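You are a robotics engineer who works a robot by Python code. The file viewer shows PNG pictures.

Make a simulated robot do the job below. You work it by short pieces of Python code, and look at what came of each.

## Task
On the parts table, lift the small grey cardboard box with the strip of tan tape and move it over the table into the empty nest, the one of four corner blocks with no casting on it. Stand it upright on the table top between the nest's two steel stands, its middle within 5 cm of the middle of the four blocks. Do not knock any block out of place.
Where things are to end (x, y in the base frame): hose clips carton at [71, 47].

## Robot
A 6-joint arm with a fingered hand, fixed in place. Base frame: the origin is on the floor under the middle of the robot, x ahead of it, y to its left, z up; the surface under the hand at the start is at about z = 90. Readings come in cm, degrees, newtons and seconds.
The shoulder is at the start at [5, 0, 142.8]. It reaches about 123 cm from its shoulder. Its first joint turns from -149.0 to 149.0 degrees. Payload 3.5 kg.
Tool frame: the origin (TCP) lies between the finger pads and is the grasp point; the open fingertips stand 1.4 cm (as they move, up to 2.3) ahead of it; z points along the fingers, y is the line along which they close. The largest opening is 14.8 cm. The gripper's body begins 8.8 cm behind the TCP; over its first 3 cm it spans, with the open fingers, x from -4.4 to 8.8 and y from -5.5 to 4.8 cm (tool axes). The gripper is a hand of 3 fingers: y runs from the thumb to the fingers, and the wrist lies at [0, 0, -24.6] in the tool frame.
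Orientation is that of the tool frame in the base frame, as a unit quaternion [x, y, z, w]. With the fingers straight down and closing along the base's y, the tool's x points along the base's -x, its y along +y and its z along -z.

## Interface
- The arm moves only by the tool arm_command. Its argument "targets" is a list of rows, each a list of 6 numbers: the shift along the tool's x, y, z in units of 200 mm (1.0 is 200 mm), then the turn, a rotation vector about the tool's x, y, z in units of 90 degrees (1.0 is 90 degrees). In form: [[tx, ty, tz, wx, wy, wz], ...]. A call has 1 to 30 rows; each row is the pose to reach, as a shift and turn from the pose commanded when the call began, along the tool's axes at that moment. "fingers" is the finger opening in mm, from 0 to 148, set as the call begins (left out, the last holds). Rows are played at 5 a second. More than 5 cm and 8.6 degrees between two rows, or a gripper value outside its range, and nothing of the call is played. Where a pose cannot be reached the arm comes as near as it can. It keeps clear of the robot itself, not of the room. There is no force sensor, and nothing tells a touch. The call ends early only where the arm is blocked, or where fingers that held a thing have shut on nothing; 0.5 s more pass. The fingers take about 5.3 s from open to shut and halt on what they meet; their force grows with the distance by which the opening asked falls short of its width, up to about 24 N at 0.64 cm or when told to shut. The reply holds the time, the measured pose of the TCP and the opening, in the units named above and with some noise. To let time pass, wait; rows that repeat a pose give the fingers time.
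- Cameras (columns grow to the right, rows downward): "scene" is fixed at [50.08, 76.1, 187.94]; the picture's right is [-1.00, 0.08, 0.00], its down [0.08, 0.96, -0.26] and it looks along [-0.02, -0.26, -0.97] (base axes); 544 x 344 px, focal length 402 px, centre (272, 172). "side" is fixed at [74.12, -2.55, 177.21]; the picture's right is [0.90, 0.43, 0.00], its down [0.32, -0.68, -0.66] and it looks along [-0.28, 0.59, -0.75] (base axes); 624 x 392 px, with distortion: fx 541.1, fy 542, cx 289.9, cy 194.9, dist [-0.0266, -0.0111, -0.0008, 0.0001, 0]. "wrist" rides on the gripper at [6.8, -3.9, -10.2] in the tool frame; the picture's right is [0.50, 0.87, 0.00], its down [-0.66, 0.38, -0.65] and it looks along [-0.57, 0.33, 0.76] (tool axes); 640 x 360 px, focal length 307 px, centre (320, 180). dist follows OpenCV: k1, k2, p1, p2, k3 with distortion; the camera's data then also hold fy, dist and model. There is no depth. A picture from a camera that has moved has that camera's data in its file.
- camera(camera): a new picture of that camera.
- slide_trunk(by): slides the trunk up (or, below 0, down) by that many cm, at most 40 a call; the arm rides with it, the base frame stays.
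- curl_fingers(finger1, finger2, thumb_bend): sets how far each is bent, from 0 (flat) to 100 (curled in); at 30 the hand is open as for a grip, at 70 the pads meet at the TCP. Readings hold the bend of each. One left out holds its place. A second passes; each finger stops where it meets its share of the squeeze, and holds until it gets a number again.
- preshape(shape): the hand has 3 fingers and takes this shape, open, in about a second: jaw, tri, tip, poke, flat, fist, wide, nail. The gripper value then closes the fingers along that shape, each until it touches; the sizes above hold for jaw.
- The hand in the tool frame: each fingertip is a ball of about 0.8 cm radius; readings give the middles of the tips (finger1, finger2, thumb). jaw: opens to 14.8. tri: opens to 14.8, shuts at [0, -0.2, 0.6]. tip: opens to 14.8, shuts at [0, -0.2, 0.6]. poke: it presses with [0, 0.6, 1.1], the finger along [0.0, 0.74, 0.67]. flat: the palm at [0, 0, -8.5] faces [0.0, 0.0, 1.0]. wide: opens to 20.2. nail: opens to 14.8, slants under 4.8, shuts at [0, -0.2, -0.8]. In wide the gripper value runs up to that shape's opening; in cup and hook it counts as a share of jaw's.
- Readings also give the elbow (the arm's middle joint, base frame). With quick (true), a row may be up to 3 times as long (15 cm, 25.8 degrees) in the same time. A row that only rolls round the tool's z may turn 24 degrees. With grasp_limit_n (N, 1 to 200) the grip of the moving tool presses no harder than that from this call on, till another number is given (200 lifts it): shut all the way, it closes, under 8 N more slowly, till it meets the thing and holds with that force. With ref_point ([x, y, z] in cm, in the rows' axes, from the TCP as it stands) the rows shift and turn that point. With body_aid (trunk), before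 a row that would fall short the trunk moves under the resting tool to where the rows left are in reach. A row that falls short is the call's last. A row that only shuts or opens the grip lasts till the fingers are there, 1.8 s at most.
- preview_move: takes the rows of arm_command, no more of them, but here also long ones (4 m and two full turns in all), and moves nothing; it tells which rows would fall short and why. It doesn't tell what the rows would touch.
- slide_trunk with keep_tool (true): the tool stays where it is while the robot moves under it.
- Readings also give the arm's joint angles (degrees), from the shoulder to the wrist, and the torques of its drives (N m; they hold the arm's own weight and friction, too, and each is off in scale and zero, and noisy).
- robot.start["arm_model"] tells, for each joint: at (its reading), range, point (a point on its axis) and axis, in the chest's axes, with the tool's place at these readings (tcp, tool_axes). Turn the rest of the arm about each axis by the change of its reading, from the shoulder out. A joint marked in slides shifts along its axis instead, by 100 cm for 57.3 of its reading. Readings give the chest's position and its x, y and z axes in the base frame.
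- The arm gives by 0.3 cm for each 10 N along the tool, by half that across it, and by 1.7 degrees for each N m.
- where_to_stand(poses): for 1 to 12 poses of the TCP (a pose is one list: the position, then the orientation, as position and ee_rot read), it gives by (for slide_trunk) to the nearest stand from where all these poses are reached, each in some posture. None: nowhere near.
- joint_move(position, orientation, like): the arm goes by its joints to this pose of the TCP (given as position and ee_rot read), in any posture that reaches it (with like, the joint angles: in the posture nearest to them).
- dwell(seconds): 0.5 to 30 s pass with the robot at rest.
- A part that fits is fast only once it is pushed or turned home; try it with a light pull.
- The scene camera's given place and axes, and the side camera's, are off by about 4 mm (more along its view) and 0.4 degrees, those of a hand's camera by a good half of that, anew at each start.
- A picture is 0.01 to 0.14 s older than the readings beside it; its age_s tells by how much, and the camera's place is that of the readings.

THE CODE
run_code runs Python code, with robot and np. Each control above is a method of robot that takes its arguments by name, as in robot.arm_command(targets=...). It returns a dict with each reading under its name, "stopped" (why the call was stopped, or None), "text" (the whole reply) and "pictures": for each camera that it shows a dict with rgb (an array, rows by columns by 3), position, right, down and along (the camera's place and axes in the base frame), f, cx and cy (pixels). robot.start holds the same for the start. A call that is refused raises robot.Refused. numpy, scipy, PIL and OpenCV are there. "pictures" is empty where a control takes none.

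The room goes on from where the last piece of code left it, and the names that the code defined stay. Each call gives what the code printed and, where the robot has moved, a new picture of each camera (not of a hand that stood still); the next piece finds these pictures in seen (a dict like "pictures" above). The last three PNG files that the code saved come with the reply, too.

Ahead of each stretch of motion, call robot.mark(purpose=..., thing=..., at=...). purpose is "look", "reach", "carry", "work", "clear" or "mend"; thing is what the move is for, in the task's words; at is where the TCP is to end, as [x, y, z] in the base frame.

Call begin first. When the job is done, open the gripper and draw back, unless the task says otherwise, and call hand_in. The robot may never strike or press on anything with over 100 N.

Request:
begin()

```text
The code runs in /workdir/runs/start0.
clock: 0.0
position: [25.49, 48.92, 118.69]
ee_rot: [0.0, 1.0, 0.001, 0.0]
gripper_width: 14.78
shape: jaw
bend: [30.0, 30.0, 30.0]
fingertips: [[7.17, 4.04, 0.59], [-7.07, 4.07, 0.66], [-0.02, -8.22, 0.55]]
joint angles: [-67.3, 0.0, 3.1, 2.1, 0.0, -90.0, -22.7]
joint torques: [-0.08, 0.01, 0.0, -0.21, 0.01, -0.05, 0.01]
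elbow: [21.47, 39.33, 142.73]
trunk travel left (down, up): [-94.3, 2.7]
chest position: [-0.06, -0.03, 143.25]
chest axes: [[1.0, -0.0002, 0.0001], [0.0002, 1.0, -0.0001], [-0.0001, 0.0001, 1.0]]
at 0 s; pictures: scene, wrist, side
```

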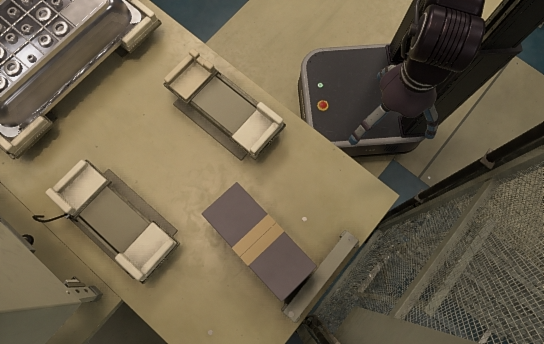

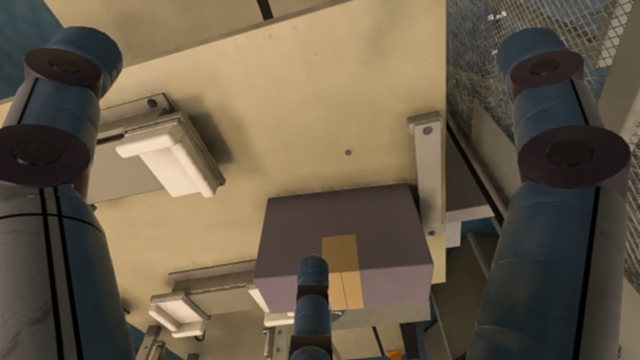

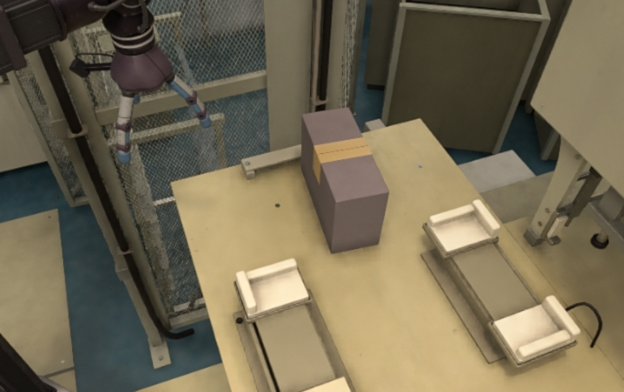

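```python
from PIL import Image
import cv2
S=robot.start
print(S.keys())
for k,p in S['pictures'].items():
    print(k,{a:b for a,b in p.items() if a!='rgb'})
    im=Image.fromarray(p['rgb']); im.resize((im.width*3,im.height*3),Image.BICUBIC).save(k+'0.png')
print(S['arm_model'])
```

```text
dict_keys(['stopped', 'text', 'clock', 'position', 'ee_rot', 'gripper_width', 'shape', 'bend', 'fingertips', 'joint angles', 'joint torques', 'elbow', 'trunk travel left (down, up)', 'chest position', 'chest axes', 'pictures', 'arm_model'])
scene {'position': array([ 50.08,  76.1 , 187.94]), 'right': array([-0.9966,  0.0826,  0.    ]), 'down': array([ 0.0797,  0.962 , -0.2612]), 'along': array([-0.0216, -0.2604, -0.9653]), 'f': 401.7, 'cx': 272.0, 'cy': 172.0, 'age_s': 0.019}
wrist {'position': array([ 18.66,  44.94, 128.77]), 'right': array([-4.990e-01,  8.666e-01, -2.000e-04]), 'down': array([0.6557, 0.3777, 0.6538]), 'along': array([ 0.5667,  0.3261, -0.7566]), 'f': 306.8, 'cx': 320.0, 'cy': 180.0, 'age_s': 0.039}
side {'position': array([ 74.12,  -2.55, 177.21]), 'right': array([0.9048, 0.4257, 0.    ]), 'down': array([ 0.3209, -0.6821, -0.6571]), 'along': array([-0.2798,  0.5946, -0.7538]), 'f': 541.1, 'cx': 289.9, 'cy': 194.9, 'fy': 542.0, 'dist': array([-0.0266, -0.0111, -0.0008,  0.0001,  0.    ]), 'model': 'radial', 'age_s': 0.04}
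{'at': [-67.29, 0.0, 3.07, 2.1, -0.01, -90.0, -22.7], 'range': [[-147.0, 147.0], [0.0, 0.0], [0.0, 16.0], [0.0, 16.0], [-164.0, 164.0], [-115.0, 115.0], [-172.0, 172.0]], 'point': [[5.01, -0.02, -11.39], [5.01, -0.02, -0.39], [19.43, 34.44, -0.39], [21.61, 39.65, -0.39], [21.61, 39.65, -0.39], [25.48, 48.88, -0.39], [25.48, 48.88, -6.89]], 'axis': [[-0.0001, 0.0001, -1.0], [0.0, 0.0, 0.0], [0.3861, 0.9225, 0.0001], [0.3861, 0.9225, 0.0001], [0.3861, 0.9225, 0.0001], [0.9224, -0.3861, 0.0], [0.0, 0.0001, -1.0]], 'slides': [False, False, True, True, False, False, False], 'tcp': [25.48, 48.88, -24.96], 'tool_axes': [[-1.0, 0.0002, 0.0], [0.0002, 1.0, 0.0001], [0.0, 0.0001, -1.0]]}
at 0 s; pictures: scene0.png, wrist0.png, side0.png
```

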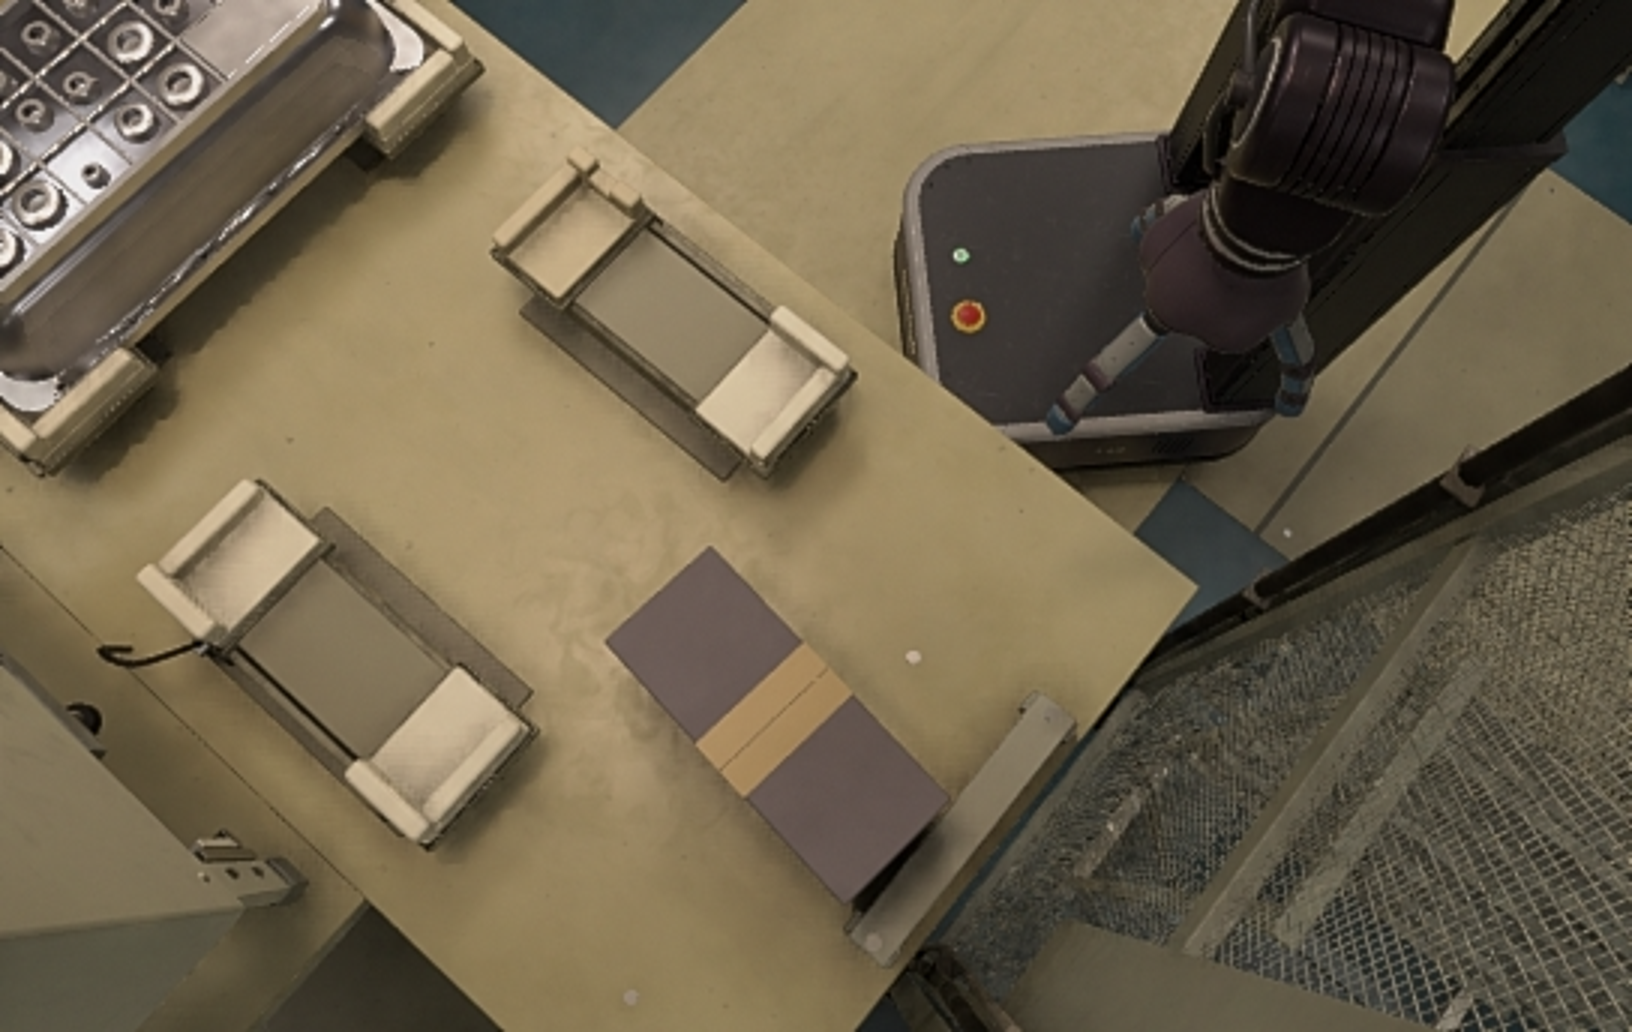

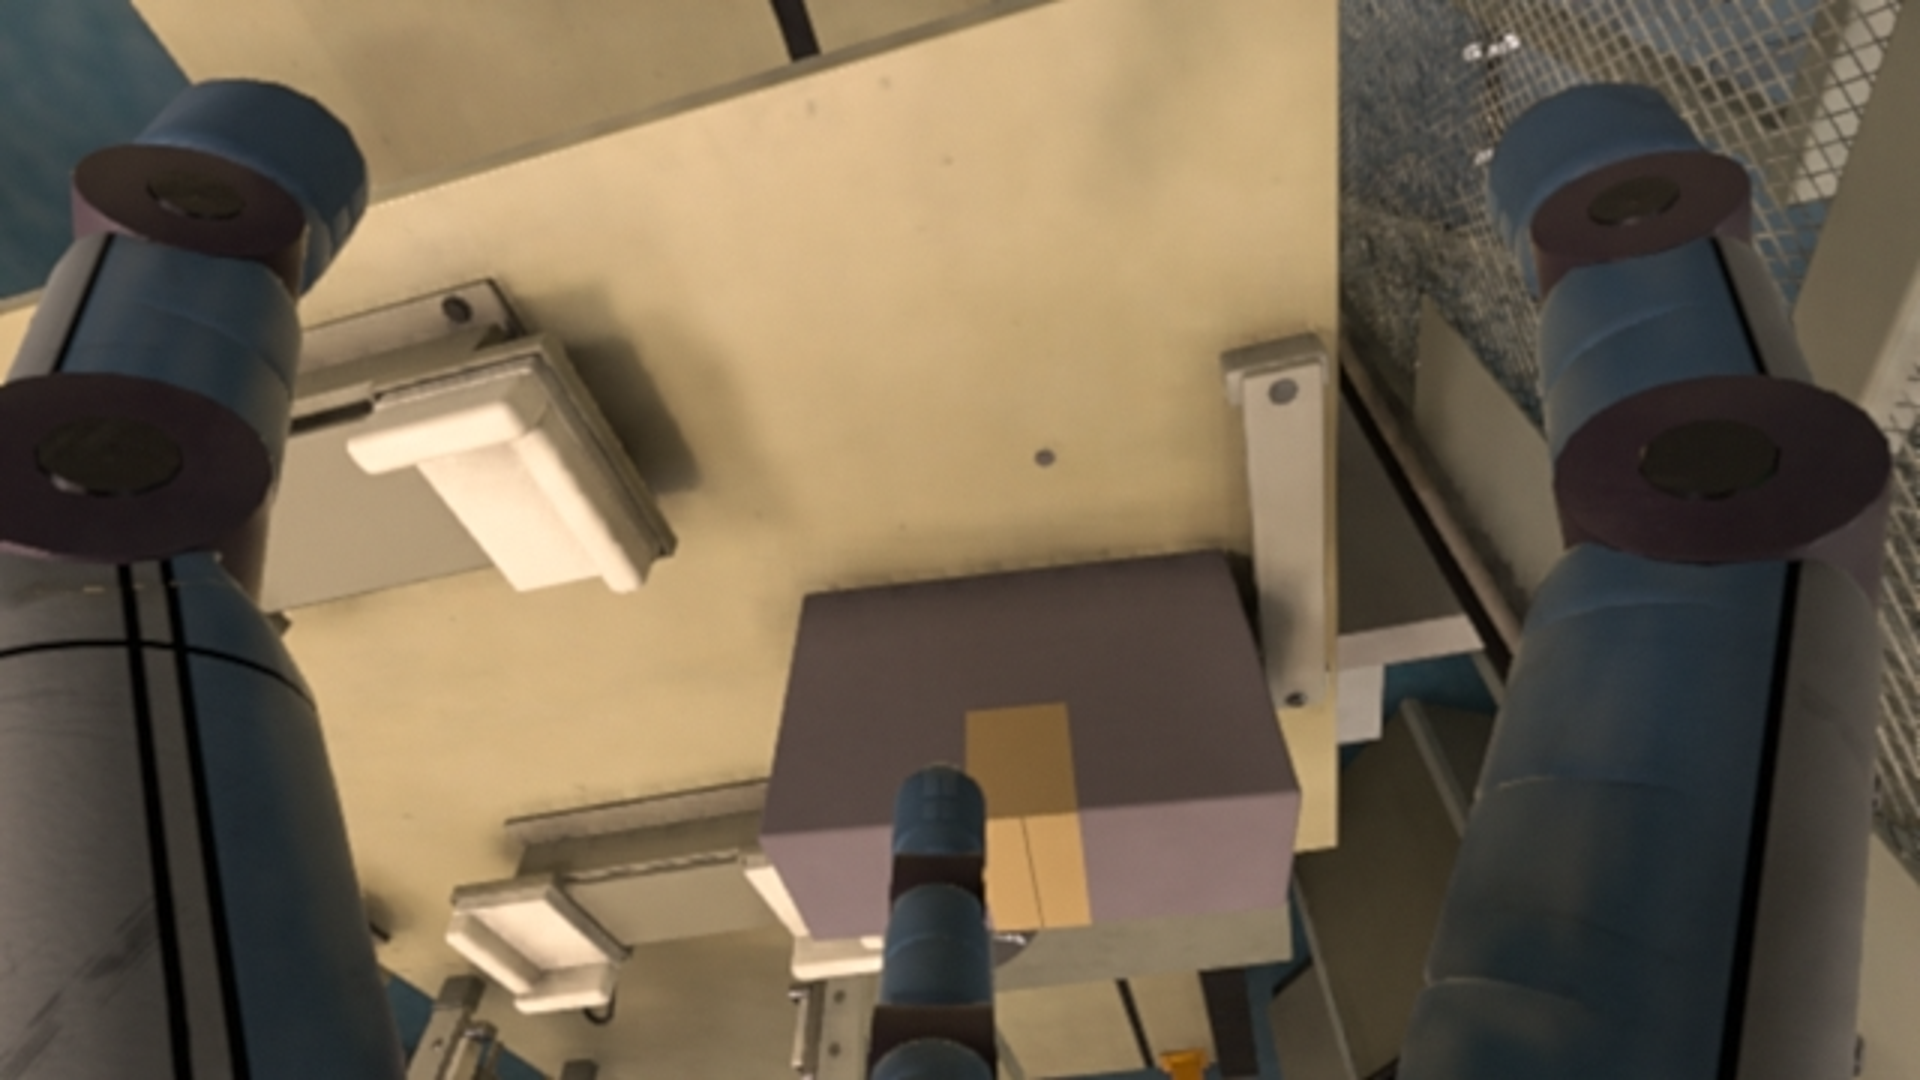

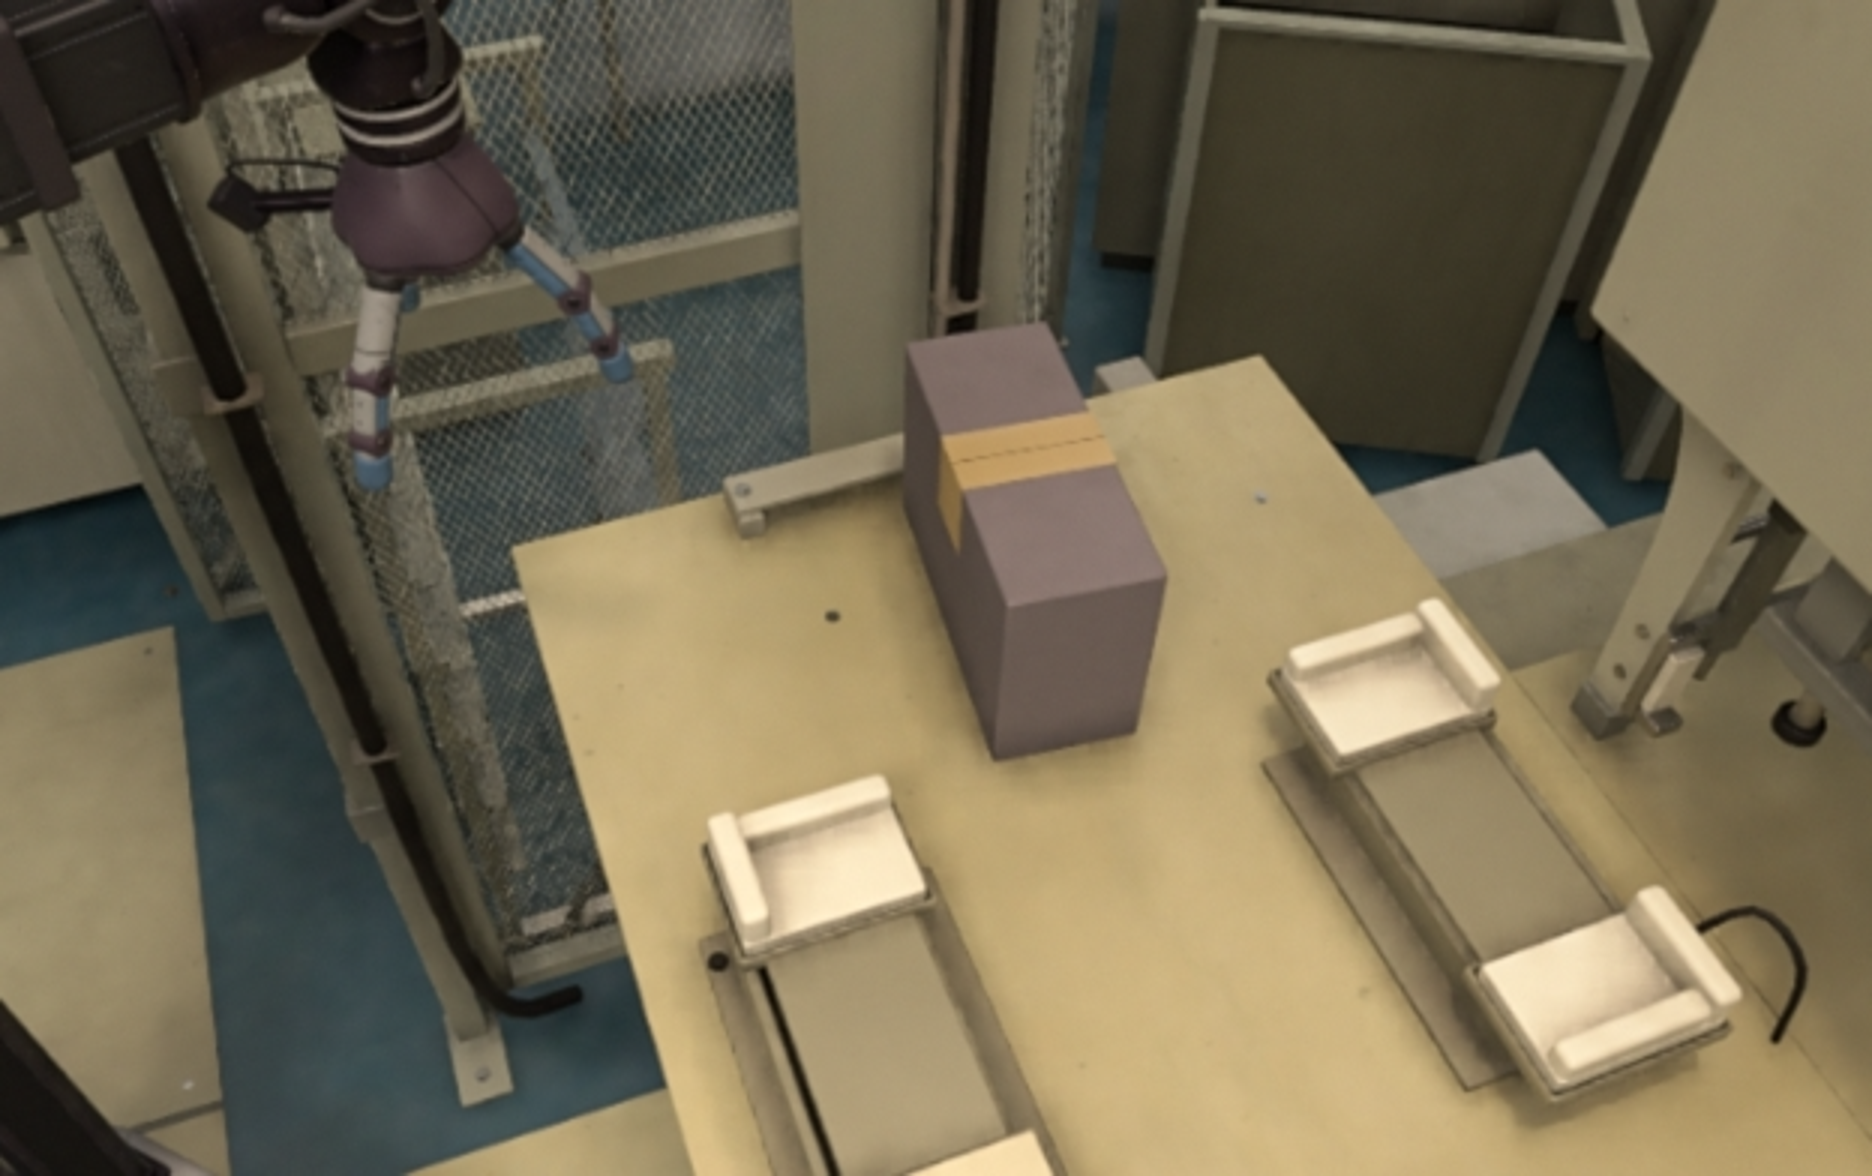

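```python
P0=S['pictures']
def ray(p,u,v):
    fy=p.get('fy',p['f'])
    if 'dist' in p:
        K=np.array([[p['f'],0,p['cx']],[0,fy,p['cy']],[0,0,1]])
        x,y=cv2.undistortPoints(np.array([[[u,v]]],float),K,np.array(p['dist']))[0,0]
    else:
        x,y=(u-p['cx'])/p['f'],(v-p['cy'])/fy
    d=x*np.array(p['right'])+y*np.array(p['down'])+np.array(p['along'])
    return np.array(p['position'],float),d/np.linalg.norm(d)
def proj(p,X):
    d=np.array(X,float)-p['position']
    c=np.array([d@p['right'],d@p['down'],d@p['along']])
    fy=p.get('fy',p['f'])
    K=np.array([[p['f'],0,p['cx']],[0,fy,p['cy']],[0,0,1]])
    return cv2.projectPoints(c[None],np.zeros(3),np.zeros(3),K,np.array(p.get('dist',np.zeros(5))))[0][0,0]
def tri(rs):
    A=np.zeros((3,3));b=np.zeros(3)
    for o,d in rs:
        M=np.eye(3)-np.outer(d,d);A+=M;b+=M@o
    X=np.linalg.solve(A,b)
    return X,[round(float(np.linalg.norm(np.cross(X-o,d))),2) for o,d in rs]
def onz(r,z):
    o,d=r;return o+d*(z-o[2])/d[2]
def r3(c,uv,P=None): return ray((P or P0)[c],uv[0]/3,uv[1]/3)
pts={'A':dict(scene=(710,546),side=(1007,605),wrist=(762,835)),
'B':dict(scene=(606,641),side=(1166,573),wrist=(812,940)),
'C':dict(scene=(846,903),side=(1045,322),wrist=(1288,903)),
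'D':dict(scene=(949,799),side=(907,344),wrist=(1299,791)),
'Ab':dict(side=(996,758),wrist=(805,594)),
'bolt':dict(scene=(913,657),side=(832,616),wrist=(1044,457)),
'bolt2':dict(scene=(631,997),side=(1260,497)),
'tablecorner':dict(scene=(1197,587),side=(513,549)),
'railbolt':dict(scene=(1051,717),side=(742,490),wrist=(1282,390)),
'railbolt2':dict(scene=(874,942),wrist=(1296,698)),
'blk1 inner':dict(scene=(697,410),side=(927,893),wrist=(519,590)),
'blk1 wall end':dict(scene=(757,456),side=(880,780),wrist=(625,588)),
'blk2 inner':dict(scene=(457,668),side=(1342,757)),
'blk3 inner':dict(scene=(321,541),side=(1481,967)),
'blk2 corner':dict(scene=(425,838),side=(1432,603)),
'blk3 corner':dict(scene=(143,573),side=(1735,992)),
'plate2 a':dict(scene=(533,692),side=(1263,765)),
'plate2 b':dict(scene=(326,507),side=(1467,1088)),
}
W={}
for k,v in pts.items():
    X,e=tri([r3(c,uv) for c,uv in v.items()]);W[k]=X;print(k,X.round(2),e)
```

```text
A [ 55.62  55.66 105.98] [0.23, 0.14, 0.17]
B [ 63.16  61.68 106.22] [0.12, 0.12, 0.02]
C [ 48.29  80.25 105.99] [0.26, 0.16, 0.39]
D [ 40.87  74.16 105.96] [0.21, 0.12, 0.24]
Ab [55.63 55.87 90.32] [0.1, 0.1]
bolt [40.74 62.38 90.12] [0.3, 0.09, 0.23]
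bolt2 [64.75 86.14 90.49] [0.21, 0.21]
tablecorner [16.85 58.33 89.96] [0.06, 0.06]
railbolt [30.68 68.31 92.92] [0.32, 0.13, 0.27]
railbolt2 [46.2  83.73 93.28] [0.23, 0.23]
blk1 inner [56.86 41.76 96.09] [0.08, 0.01, 0.08]
blk1 wall end [52.   46.41 98.02] [0.33, 0.27, 0.18]
blk2 inner [76.09 61.03 96.28] [0.19, 0.19]
blk3 inner [86.59 50.24 96.55] [0.15, 0.15]
blk2 corner [78.06 73.5  98.4 ] [0.03, 0.03]
blk3 corner [98.67 52.48 99.51] [0.13, 0.13]
plate2 a [71.67 62.57 90.72] [0.12, 0.12]
plate2 b [88.27 45.86 91.33] [0.21, 0.21]
at 0 s; pictures: none, as the robot has not moved
```

```python
from scipy.spatial.transform import Rotation as R, Slerp
tcp=np.array(S['position'])
for n,a,b in [('base',(1160,322),(510,240)),('k1',(1097,380),(573,297)),('k2',(1070,405),(604,342)),('tip',(1060,420),(618,368))]:
    X,e=tri([r3('scene',a),r3('side',b)]);d=X-tcp;print(n,d.round(2),'r',np.hypot(*d[:2]).round(2),e)
b4=onz(r3('scene',(562,298)),96.3);print(b4)
inn=[onz(r3('scene',uv),96.3) for uv in [(697,410),(457,668),(321,541),(562,298)]]
print(np.round(inn,2),np.mean(inn,0))
out=[onz(r3('scene',uv),98.4) for uv in [(850,362),(425,843),(137,573),(580,150)]]
print(np.round(out,2),np.mean(out,0))
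cen=np.mean([W[k] for k in 'ABCD'],0);L=(W['D']-W['A']+W['C']-W['B'])/2;Wd=(W['B']-W['A']+W['C']-W['D'])/2
print(cen,np.linalg.norm(L),np.degrees(np.arctan2(L[1],L[0])),np.linalg.norm(Wd),np.degrees(np.arctan2(Wd[1],Wd[0])))
def Rdown(yaw):
    y=np.array([np.cos(np.radians(yaw)),np.sin(np.radians(yaw)),0]);z=np.array([0,0,-1.]);return R.from_matrix(np.c_[np.cross(y,z),y,z])
def rows(p0,R0,poses):
    return [list(R0.inv().apply(np.array(p)-p0)/20)+list((R0.inv()*r).as_rotvec()/(np.pi/2)) for p,r in poses]
R0=R.from_quat(S['ee_rot'])
for pose in [([53.5,69.1,118.7],Rdown(38.6)),([53.5,69.1,112],Rdown(38.6)),([53.5,69.1,103],Rdown(38.6))]:
    print(robot.preview_move(targets=rows(tcp,R0,[pose]))['text'])
print(robot.where_to_stand(poses=[[53.5,69.1,103]+list(Rdown(38.6).as_quat()),[72.7,47.7,103]+list(Rdown(45).as_quat())])['text'])
```

```text
base [3.6  1.34 8.24] r 3.84 [0.08, 0.08]
k1 [6.12 2.79 4.26] r 6.73 [0.21, 0.21]
k2 [7.23 3.2  1.33] r 7.91 [0.11, 0.11]
tip [ 7.58  3.49 -0.58] r 8.35 [0.03, 0.03]
[67.45240147 30.99784118 96.3       ]
[[56.87 41.75 96.3 ]
 [76.27 61.08 96.3 ]
 [86.84 50.2  96.3 ]
 [67.45 31.   96.3 ]] [71.8592714  46.00632513 96.3       ]
[[44.32 39.49 98.4 ]
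 [78.02 73.84 98.4 ]
 [99.87 52.16 98.4 ]
 [65.18 18.62 98.4 ]] [71.84975691 46.02695983 98.4       ]
[ 51.98483107  67.93694081 106.03770753] 23.7273313561186 128.62539302801355 9.618745294214811 38.97499487344195
every row is in reach
fingertips at the last pose, as now bent (base frame): [[52.3, 77.2, 117.6], [61.1, 66.1, 117.6], [47.1, 64.0, 117.6]]
would fall short: row 1 (row 1: the arm can't take that pose from this posture; short by 34.1 cm and 50.0 degrees; no clear posture reaches the last pose from here; with body_aid the robot looks for a place from which the rows are in reach)
fingertips at the last pose, as now bent (base frame): [[52.3, 77.2, 110.9], [61.1, 66.1, 110.9], [47.1, 63.9, 110.9]]
would fall short: row 1 (row 1: the arm can't take that pose from this posture; short by 37.7 cm and 51.0 degrees; no clear posture reaches the last pose from here; with body_aid the robot looks for a place from which the rows are in reach)
fingertips at the last pose, as now bent (base frame): [[52.3, 77.1, 101.9], [61.1, 66.0, 101.9], [47.1, 63.9, 101.9]]
by: None
at 0 s; pictures: scene, wrist, side
```

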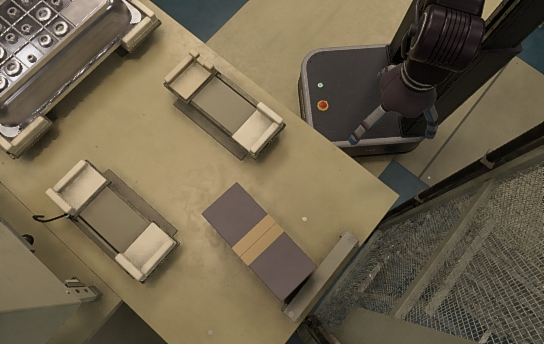

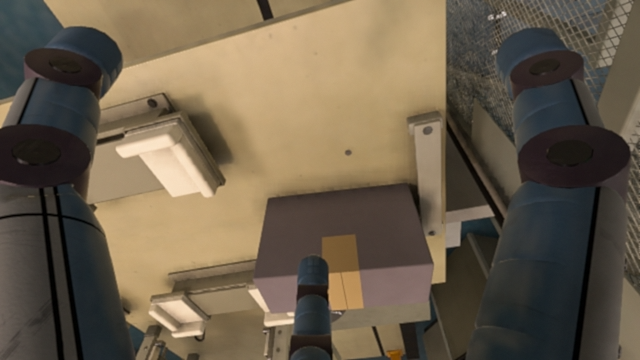

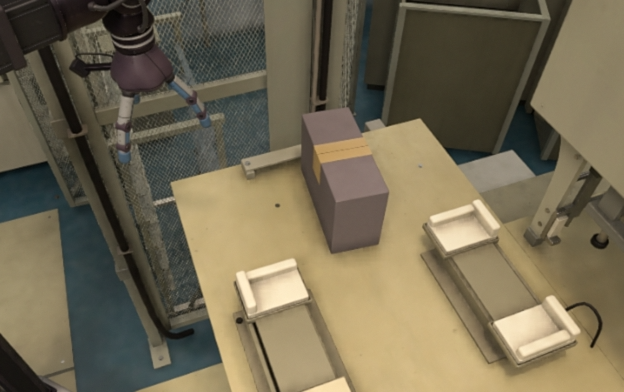

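```python
for z in [121,120,118,117,116,115,114,113]:
    print(z,robot.preview_move(targets=rows(tcp,R0,[([53.5,69.1,z],Rdown(38.6))]))['text'].split('\n')[0])
for p,y in [([53.5,69.1,103],38.6),([72.7,47.7,103],45),([53.5,69.1,112],38.6),([53.5,69.1,118.7],38.6),([53.5,69.1,103.7],38.6),([53.5,69.1,108.7],38.6)]:
    print(p,robot.where_to_stand(poses=[p+list(Rdown(y).as_quat())])['text'])
ps=[([53.5,69.1,z],Rdown(38.6)) for z in np.arange(118.7,102,-2)]
print(robot.preview_move(targets=rows(tcp,R0,ps))['text'])
```

```text
121 would fall short: row 1 (row 1: the arm can't take that pose from this posture; short by 32.1 cm and 48.0 degrees; no clear posture reaches the last pose from here; with body_aid the robot looks for a place from which the rows are in reach)
120 would fall short: row 1 (row 1: the arm can't take that pose from this posture; short by 29.6 cm and 44.0 degrees; no clear posture reaches the last pose from here; with body_aid the robot looks for a place from which the rows are in reach)
118 would fall short: row 1 (row 1: the arm can't take that pose from this posture; short by 22.2 cm and 33.0 degrees; no clear posture reaches the last pose from here; with body_aid the robot looks for a place from which the rows are in reach)
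117 would fall short: row 1 (row 1: the arm can't take that pose from this posture; short by 29.6 cm and 44.0 degrees; no clear posture reaches the last pose from here; with body_aid the robot looks for a place from which the rows are in reach)
116 would fall short: row 1 (row 1: the arm can't take that pose from this posture; short by 32.2 cm and 48.0 degrees; no clear posture reaches the last pose from here; with body_aid the robot looks for a place from which the rows are in reach)
115 would fall short: row 1 (row 1: the arm can't take that pose from this posture; short by 33.3 cm and 49.0 degrees; no clear posture reaches the last pose from here; with body_aid the robot looks for a place from which the rows are in reach)
114 would fall short: row 1 (row 1: the arm can't take that pose from this posture; short by 33.6 cm and 50.0 degrees; no clear posture reaches the last pose from here; with body_aid the robot looks for a place from which the rows are in reach)
113 would fall short: row 1 (row 1: the arm can't take that pose from this posture; short by 33.8 cm and 50.0 degrees; no clear posture reaches the last pose from here; with body_aid the robot looks for a place from which the rows are in reach)
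[53.5, 69.1, 103] by: None
[72.7, 47.7, 103] by: None
[53.5, 69.1, 112] by: None
[53.5, 69.1, 118.7] by: None
[53.5, 69.1, 103.7] by: None
[53.5, 69.1, 108.7] by: None
would fall short: row 2, 3, 4, 5, 6, 7, 8, 9 (row 2: the arm can't take that pose from this posture; short by 2.1 cm and 0.0 degrees; no clear posture reaches the last pose from here; with body_aid the robot looks for a place from which the rows are in reach)
fingertips at the last pose, as now bent (base frame): [[52.3, 77.1, 101.6], [61.1, 66.0, 101.6], [47.1, 63.9, 101.6]]
at 0 s; pictures: scene, wrist, side
```

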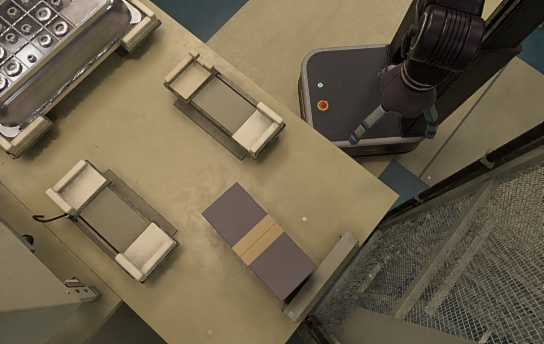

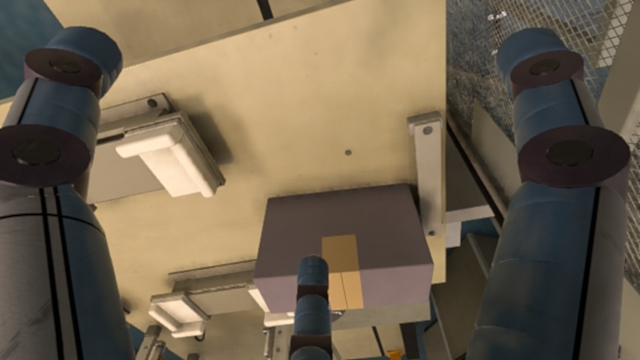

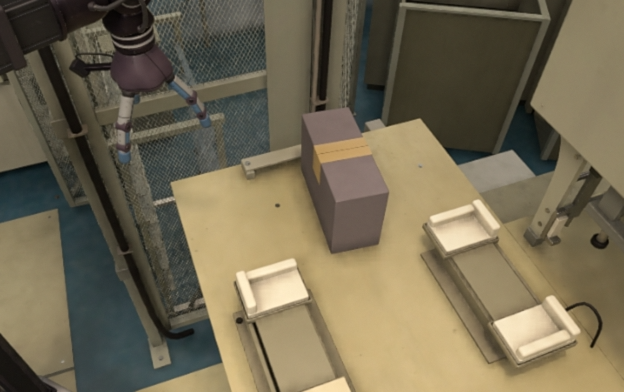

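```python
cmd={'p':np.array([25.48,48.89]),'yaw':90.0}
def level_rows(xy,yaw,n):
    p0=np.r_[cmd['p'],0];p1=np.r_[xy,0];R0=Rdown(cmd['yaw'])
    t=np.arange(1,n+1)/n;s=3*t**2-2*t**3
    return rows(p0,R0,[(p0+(p1-p0)*a,Rdown(cmd['yaw']+(yaw-cmd['yaw'])*a)) for a in s])
def level(xy,yaw,n,**kw):
    r=robot.arm_command(targets=level_rows(xy,yaw,n),**kw)
    cmd['p']=np.array(xy,float);cmd['yaw']=yaw
    print(r['text']);return r
yaw=38.7
ydir=lambda a:np.array([np.cos(np.radians(a)),np.sin(np.radians(a))])
g=cen[:2]+1.87*ydir(yaw)
pv=robot.preview_move(targets=level_rows(g,yaw,13))['text'];print(g,pv)
if pv.startswith('every'):
    robot.mark(purpose='reach',thing='small grey cardboard box',at=[g[0],g[1],105.0])
    print(robot.preshape(shape='wide')['text'])
    r1=level(g,yaw,13)
```

```text
[53.44423593 69.10614458] every row is in reach
fingertips at the last pose, as now bent (base frame): [[52.2, 77.2, 117.7], [61.1, 66.1, 117.7], [47.0, 64.0, 117.7]]
clock: 0.9
position: [25.47, 48.95, 118.69]
ee_rot: [0.0, 1.0, 0.001, 0.0]
gripper_width: 20.17
shape: wide
bend: [4.0, 4.0, 0.0]
fingertips: [[9.51, 5.42, -1.15], [-9.51, 5.48, -1.25], [0.0, -10.88, -1.24]]
joint angles: [-67.3, 0.0, 3.1, 2.1, 0.0, -90.0, -22.7]
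joint torques: [0.15, 0.0, -0.3, 0.06, 0.01, -0.03, 0.0]
elbow: [21.47, 39.33, 142.73]
trunk travel left (down, up): [-94.3, 2.7]
chest position: [-0.06, -0.03, 143.25]
chest axes: [[1.0, 0.0001, 0.0001], [-0.0001, 1.0, -0.0001], [-0.0001, 0.0001, 1.0]]
clock: 4.2
position: [53.42, 69.08, 118.58]
ee_rot: [0.432, 0.902, -0.001, 0.0]
gripper_width: 20.17
shape: wide
bend: [4.0, 4.0, 0.0]
fingertips: [[9.57, 5.48, -1.21], [-9.59, 5.57, -1.15], [0.06, -10.93, -1.45]]
joint angles: [-55.0, 0.0, 12.0, 11.1, -0.1, -90.1, 16.2]
joint torques: [0.19, 0.0, -0.18, -0.2, -0.01, 0.06, -0.02]
elbow: [47.77, 60.96, 142.68]
joints allow a turn about the tool's z of: [150.0, -180.0]
trunk travel left (down, up): [-94.3, 2.7]
chest position: [-0.06, -0.03, 143.25]
chest axes: [[1.0, 0.0, 0.0001], [0.0, 1.0, -0.0001], [-0.0001, 0.0001, 1.0]]
at 4 s; pictures: scene, wrist, side
```

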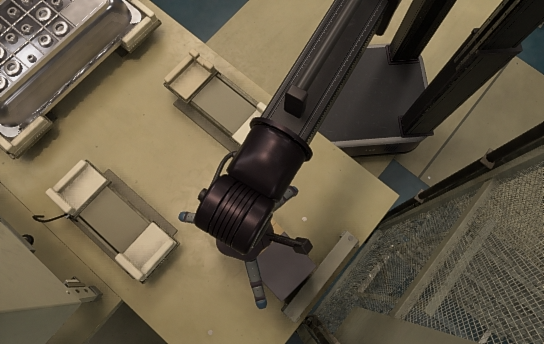

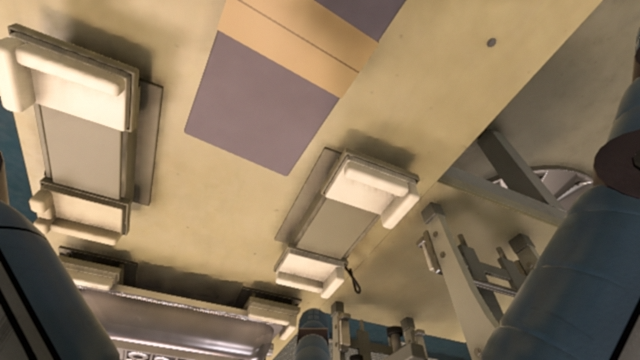

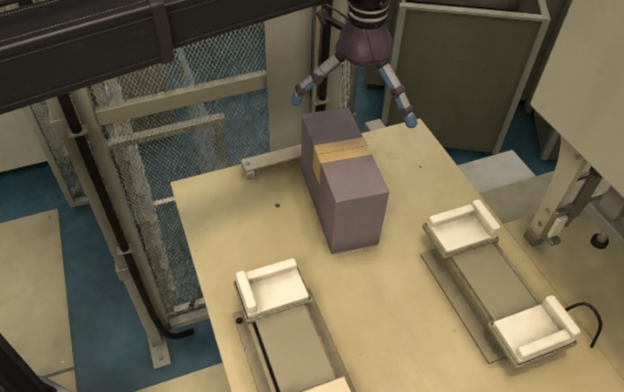

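```python
P1=dict(seen)
def overlay(p,pts,name,sc=3):
    im=cv2.resize(p['rgb'],None,fx=sc,fy=sc,interpolation=cv2.INTER_CUBIC)
    for X in pts:
        u,v=proj(p,X)*sc
        if abs(u)<5000 and abs(v)<5000: cv2.circle(im,(int(u),int(v)),4,(0,255,0),1)
    Image.fromarray(im).save(name)
overlay(P1['wrist'],[W[k] for k in ['A','B','C','D','bolt2']],'w1.png')
Rr=R.from_quat(r1['ee_rot'])
overlay(P1['side'],[W[k] for k in 'ABCD']+[np.array(r1['position'])+Rr.apply(t) for t in r1['fingertips']],'s1.png')
for k,uv in [('A',(184.5,132)),('B',(287.5,176)),('bolt2',(491.5,42.5))]:
    rr=ray(P1['wrist'],*uv)
    print(k,onz(rr,W[k][2]).round(2),W[k].round(2),tri([rr]+[r3(c,q) for c,q in pts[k].items()]))
    if 'wrist' in pts[k]: print('  wrist only',tri([rr,r3('wrist',pts[k]['wrist'])]))
for uv in [(184.5,132),(226,0),(287.5,176),(406,0)]:
    print(Rr.inv().apply(onz(ray(P1['wrist'],*uv),106.0)-r1['position']).round(2))
# finger knuckles from the start wrist picture
Rs=R.from_quat(S['ee_rot'])
for n,uv,ang,sg,w in [('th k2',(198,195),-90,1,.85),('th k1',(110,455),-90,1,.95),('f1 k2',(1635,200),30,-1,.85),('f1 k1',(1710,458),30,-1,.95)]:
    o,d=r3('wrist',uv);o=Rs.inv().apply(o-tcp);d=Rs.inv().apply(d)
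    e=np.r_[ydir(ang),0];nn=np.r_[ydir(ang+90*sg),0]
    X=o+d*(w-o@nn)/(d@nn);print(n,round(X@e,2),round(X[2],2))
```

```text
A [ 55.03  55.51 105.98] [ 55.62  55.66 105.98] (array([ 55.44452568,  55.60419809, 105.98964094]), [0.42, 0.38, 0.05, 0.18])
  wrist only (array([ 54.95100953,  55.67615815, 106.27303174]), [0.05, 0.05])
B [ 62.61  61.85 106.22] [ 63.16  61.68 106.22] (array([ 63.0761384 ,  61.69929743, 106.09944823]), [0.31, 0.22, 0.05, 0.14])
  wrist only (array([ 62.78615889,  61.69685814, 106.23098758]), [0.19, 0.19])
bolt2 [64.05 86.45 90.49] [64.75 86.14 90.49] (array([64.60509751, 86.45842378, 90.03896603]), [0.37, 0.46, 0.11])
[-11.55  -7.22  12.6 ]
[-0.02 -7.37 12.59]
[-11.56   2.71  12.59]
[ 5.85  2.81 12.57]
th k2 8.32 -1.94
th k1 7.07 -5.13
f1 k2 7.81 -1.4
f1 k1 6.58 -4.82
at 4 s; pictures: w1.png, s1.png
```

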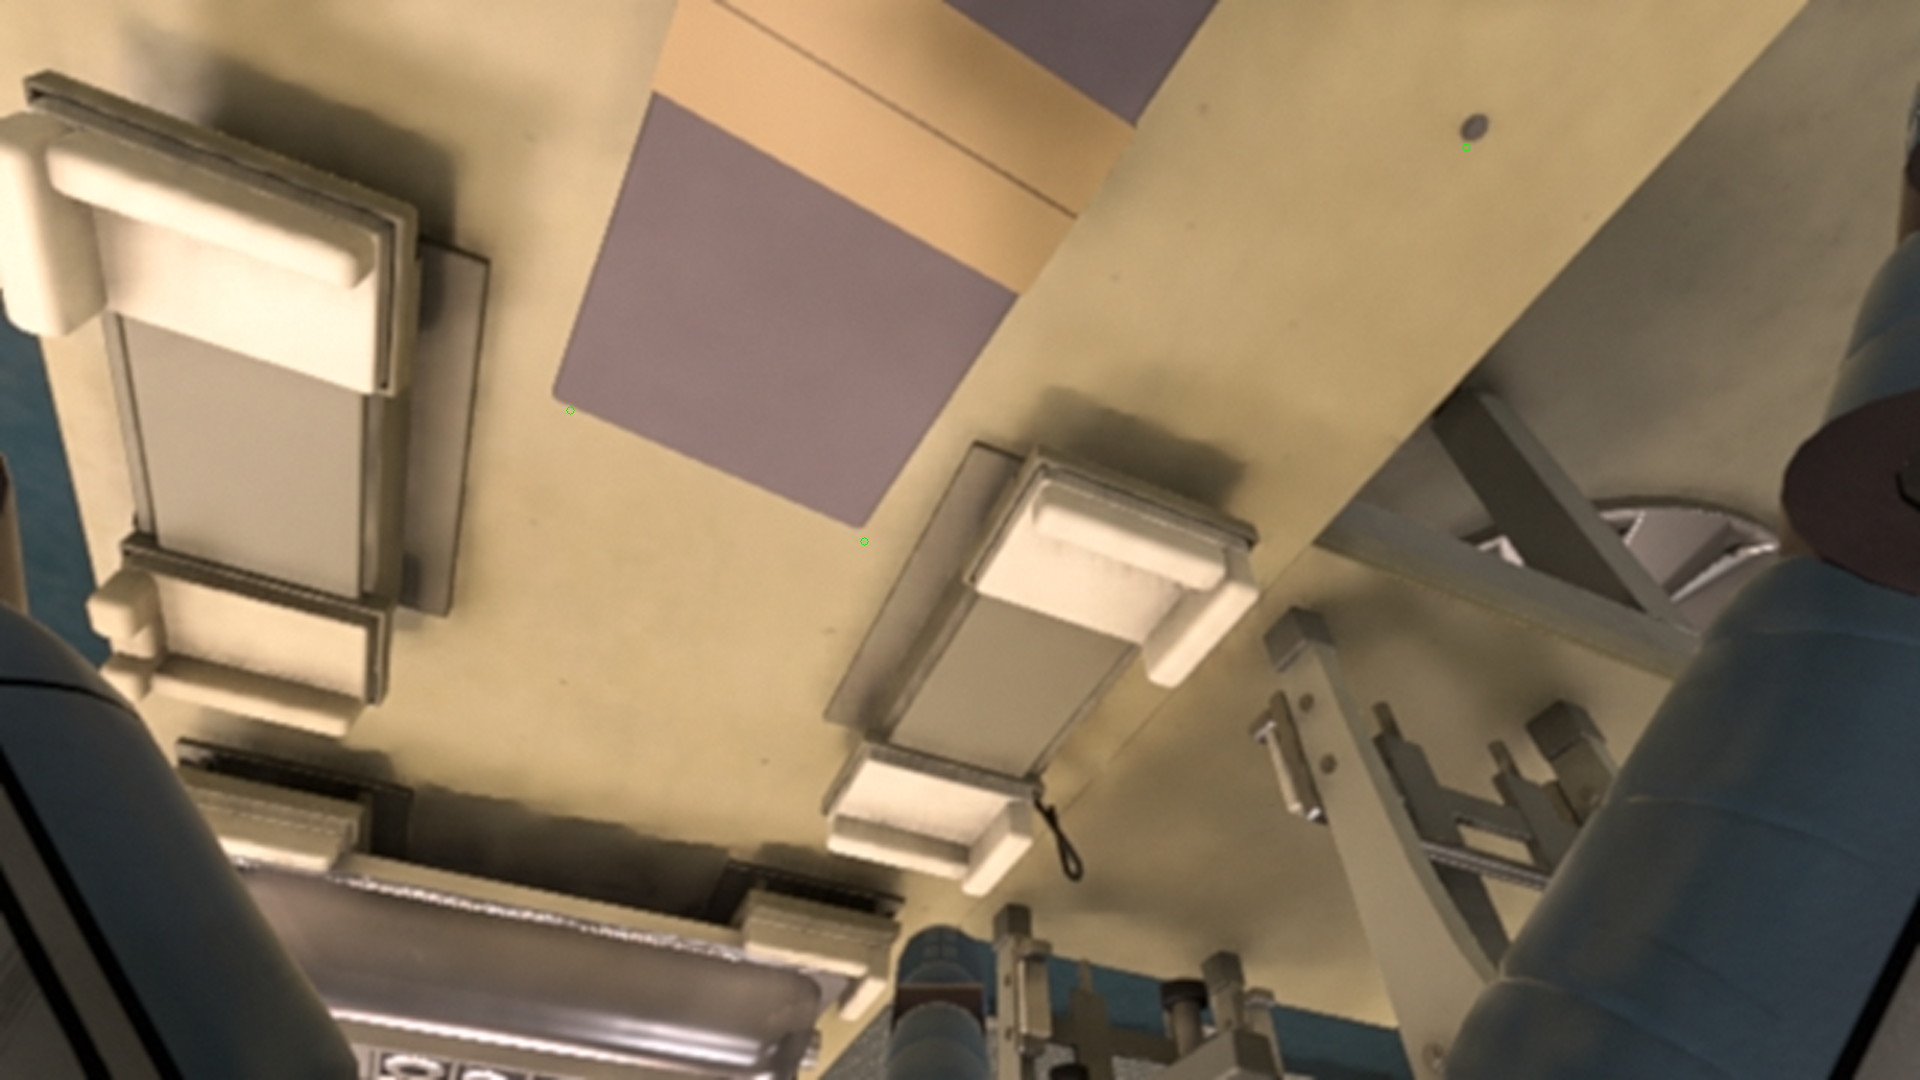

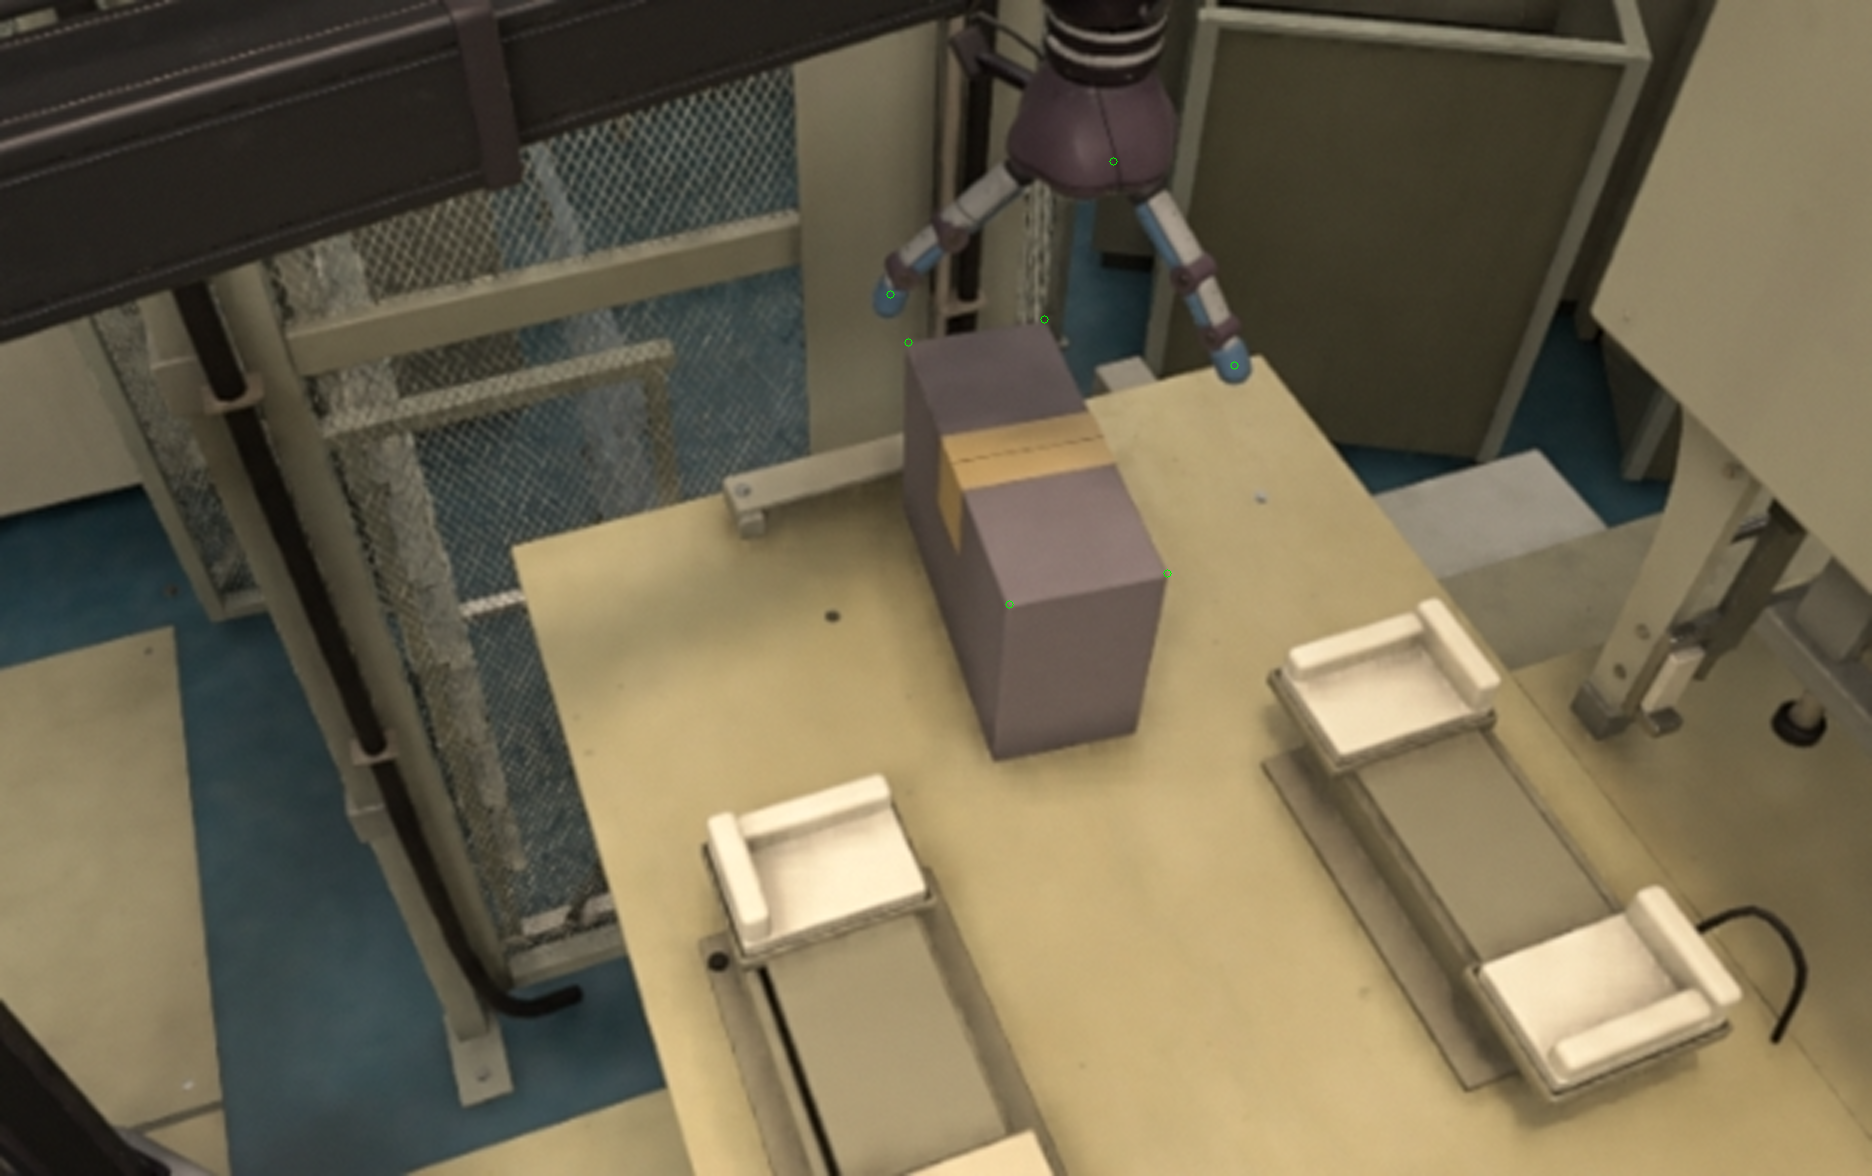

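```python
robot.mark(purpose='reach',thing='small grey cardboard box',at=[g[0],g[1],104.7])
r=robot.slide_trunk(by=-13.9);print(r['text'])
if r['stopped'] is None and abs(r['position'][2]-104.7)<0.5:
    r2=robot.arm_command(targets=[[0]*6]*2,fingers=0);print(r2['text'])
```

```text
clock: 6.3
position: [53.45, 69.13, 104.78]
ee_rot: [0.431, 0.902, 0.0, 0.001]
gripper_width: 20.17
shape: wide
bend: [4.0, 4.0, 0.0]
fingertips: [[9.57, 5.48, -1.21], [-9.59, 5.57, -1.15], [0.06, -10.93, -1.45]]
joint angles: [-55.0, 0.0, 12.0, 11.1, -0.1, -90.1, 16.1]
joint torques: [0.09, 0.01, 0.16, 0.3, 0.03, -0.03, 0.0]
elbow: [47.47, 60.99, 128.8]
trunk travel left (down, up): [-80.4, 16.6]
chest position: [0.02, -0.02, 129.31]
chest axes: [[1.0, 0.0, 0.0], [0.0, 1.0, -0.0001], [0.0, 0.0001, 1.0]]
clock: 12.3
position: [53.47, 69.15, 104.77]
ee_rot: [0.431, 0.902, 0.0, 0.001]
gripper_width: 10.75
shape: wide
bend: [61.0, 62.0, 0.0]
fingertips: [[2.11, 1.24, 0.55], [-2.03, 1.3, 0.58], [-0.08, -10.43, -1.03]]
joint angles: [-55.0, 0.0, 12.0, 11.1, -0.1, -90.1, 16.1]
joint torques: [0.06, 0.01, -0.65, -0.76, 0.05, -0.24, -0.01]
elbow: [47.47, 60.99, 128.8]
joints allow a turn about the tool's z of: [150.0, -180.0]
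trunk travel left (down, up): [-80.4, 16.6]
chest position: [0.02, -0.01, 129.32]
chest axes: [[1.0, 0.0, 0.0], [0.0, 1.0, -0.0002], [0.0, 0.0002, 1.0]]
at 12 s; pictures: scene, wrist, side
```

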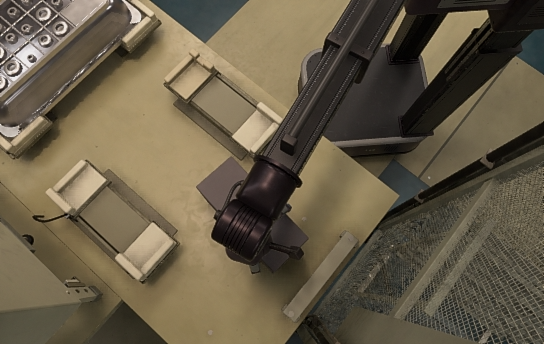

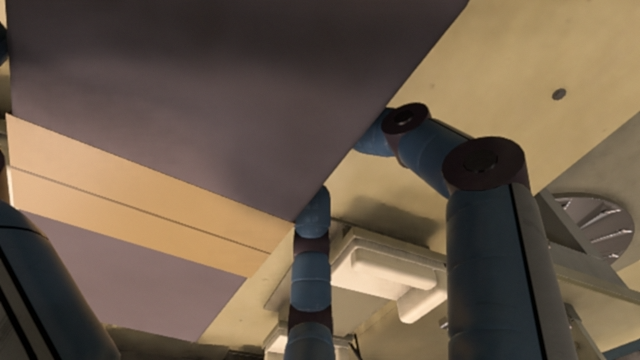

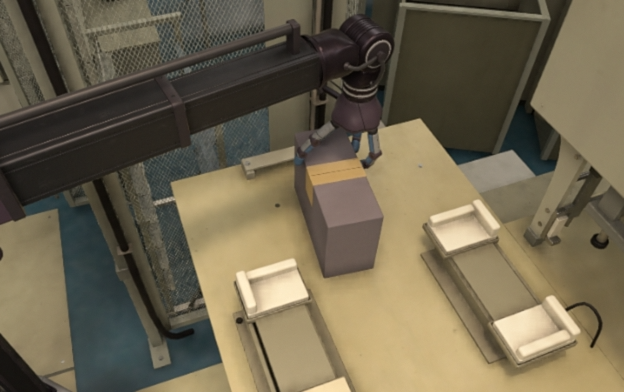

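```python
P2=dict(seen)
def crop(p,box,sc,name,pts=()):
    x0,y0,x1,y1=box
    im=cv2.resize(p['rgb'][y0:y1,x0:x1],None,fx=sc,fy=sc,interpolation=cv2.INTER_CUBIC)
    im=(255*(im/255.)**0.75).astype(np.uint8)
    for X in pts:
        u,v=(proj(p,X)-[x0,y0])*sc
        if abs(u)<5000 and abs(v)<5000: cv2.circle(im,(int(u),int(v)),4,(0,255,0),1)
    Image.fromarray(im).save(name)
def tips(r): return [np.array(r['position'])+R.from_quat(r['ee_rot']).apply(t) for t in r['fingertips']]
print(np.round(tips(r2),2))
crop(P2['side'],(260,90,420,290),6,'s2.png',tips(r2))
crop(P2['scene'],(180,140,370,320),6,'c2.png',tips(r2))
crop(P2['wrist'],(0,0,640,360),3,'w2.png',tips(r2))
```

```text
[[ 53.11  71.57 104.22]
 [ 55.76  68.39 104.19]
 [ 45.4   62.54 105.79]]
at 12 s; pictures: s2.png, c2.png, w2.png
```

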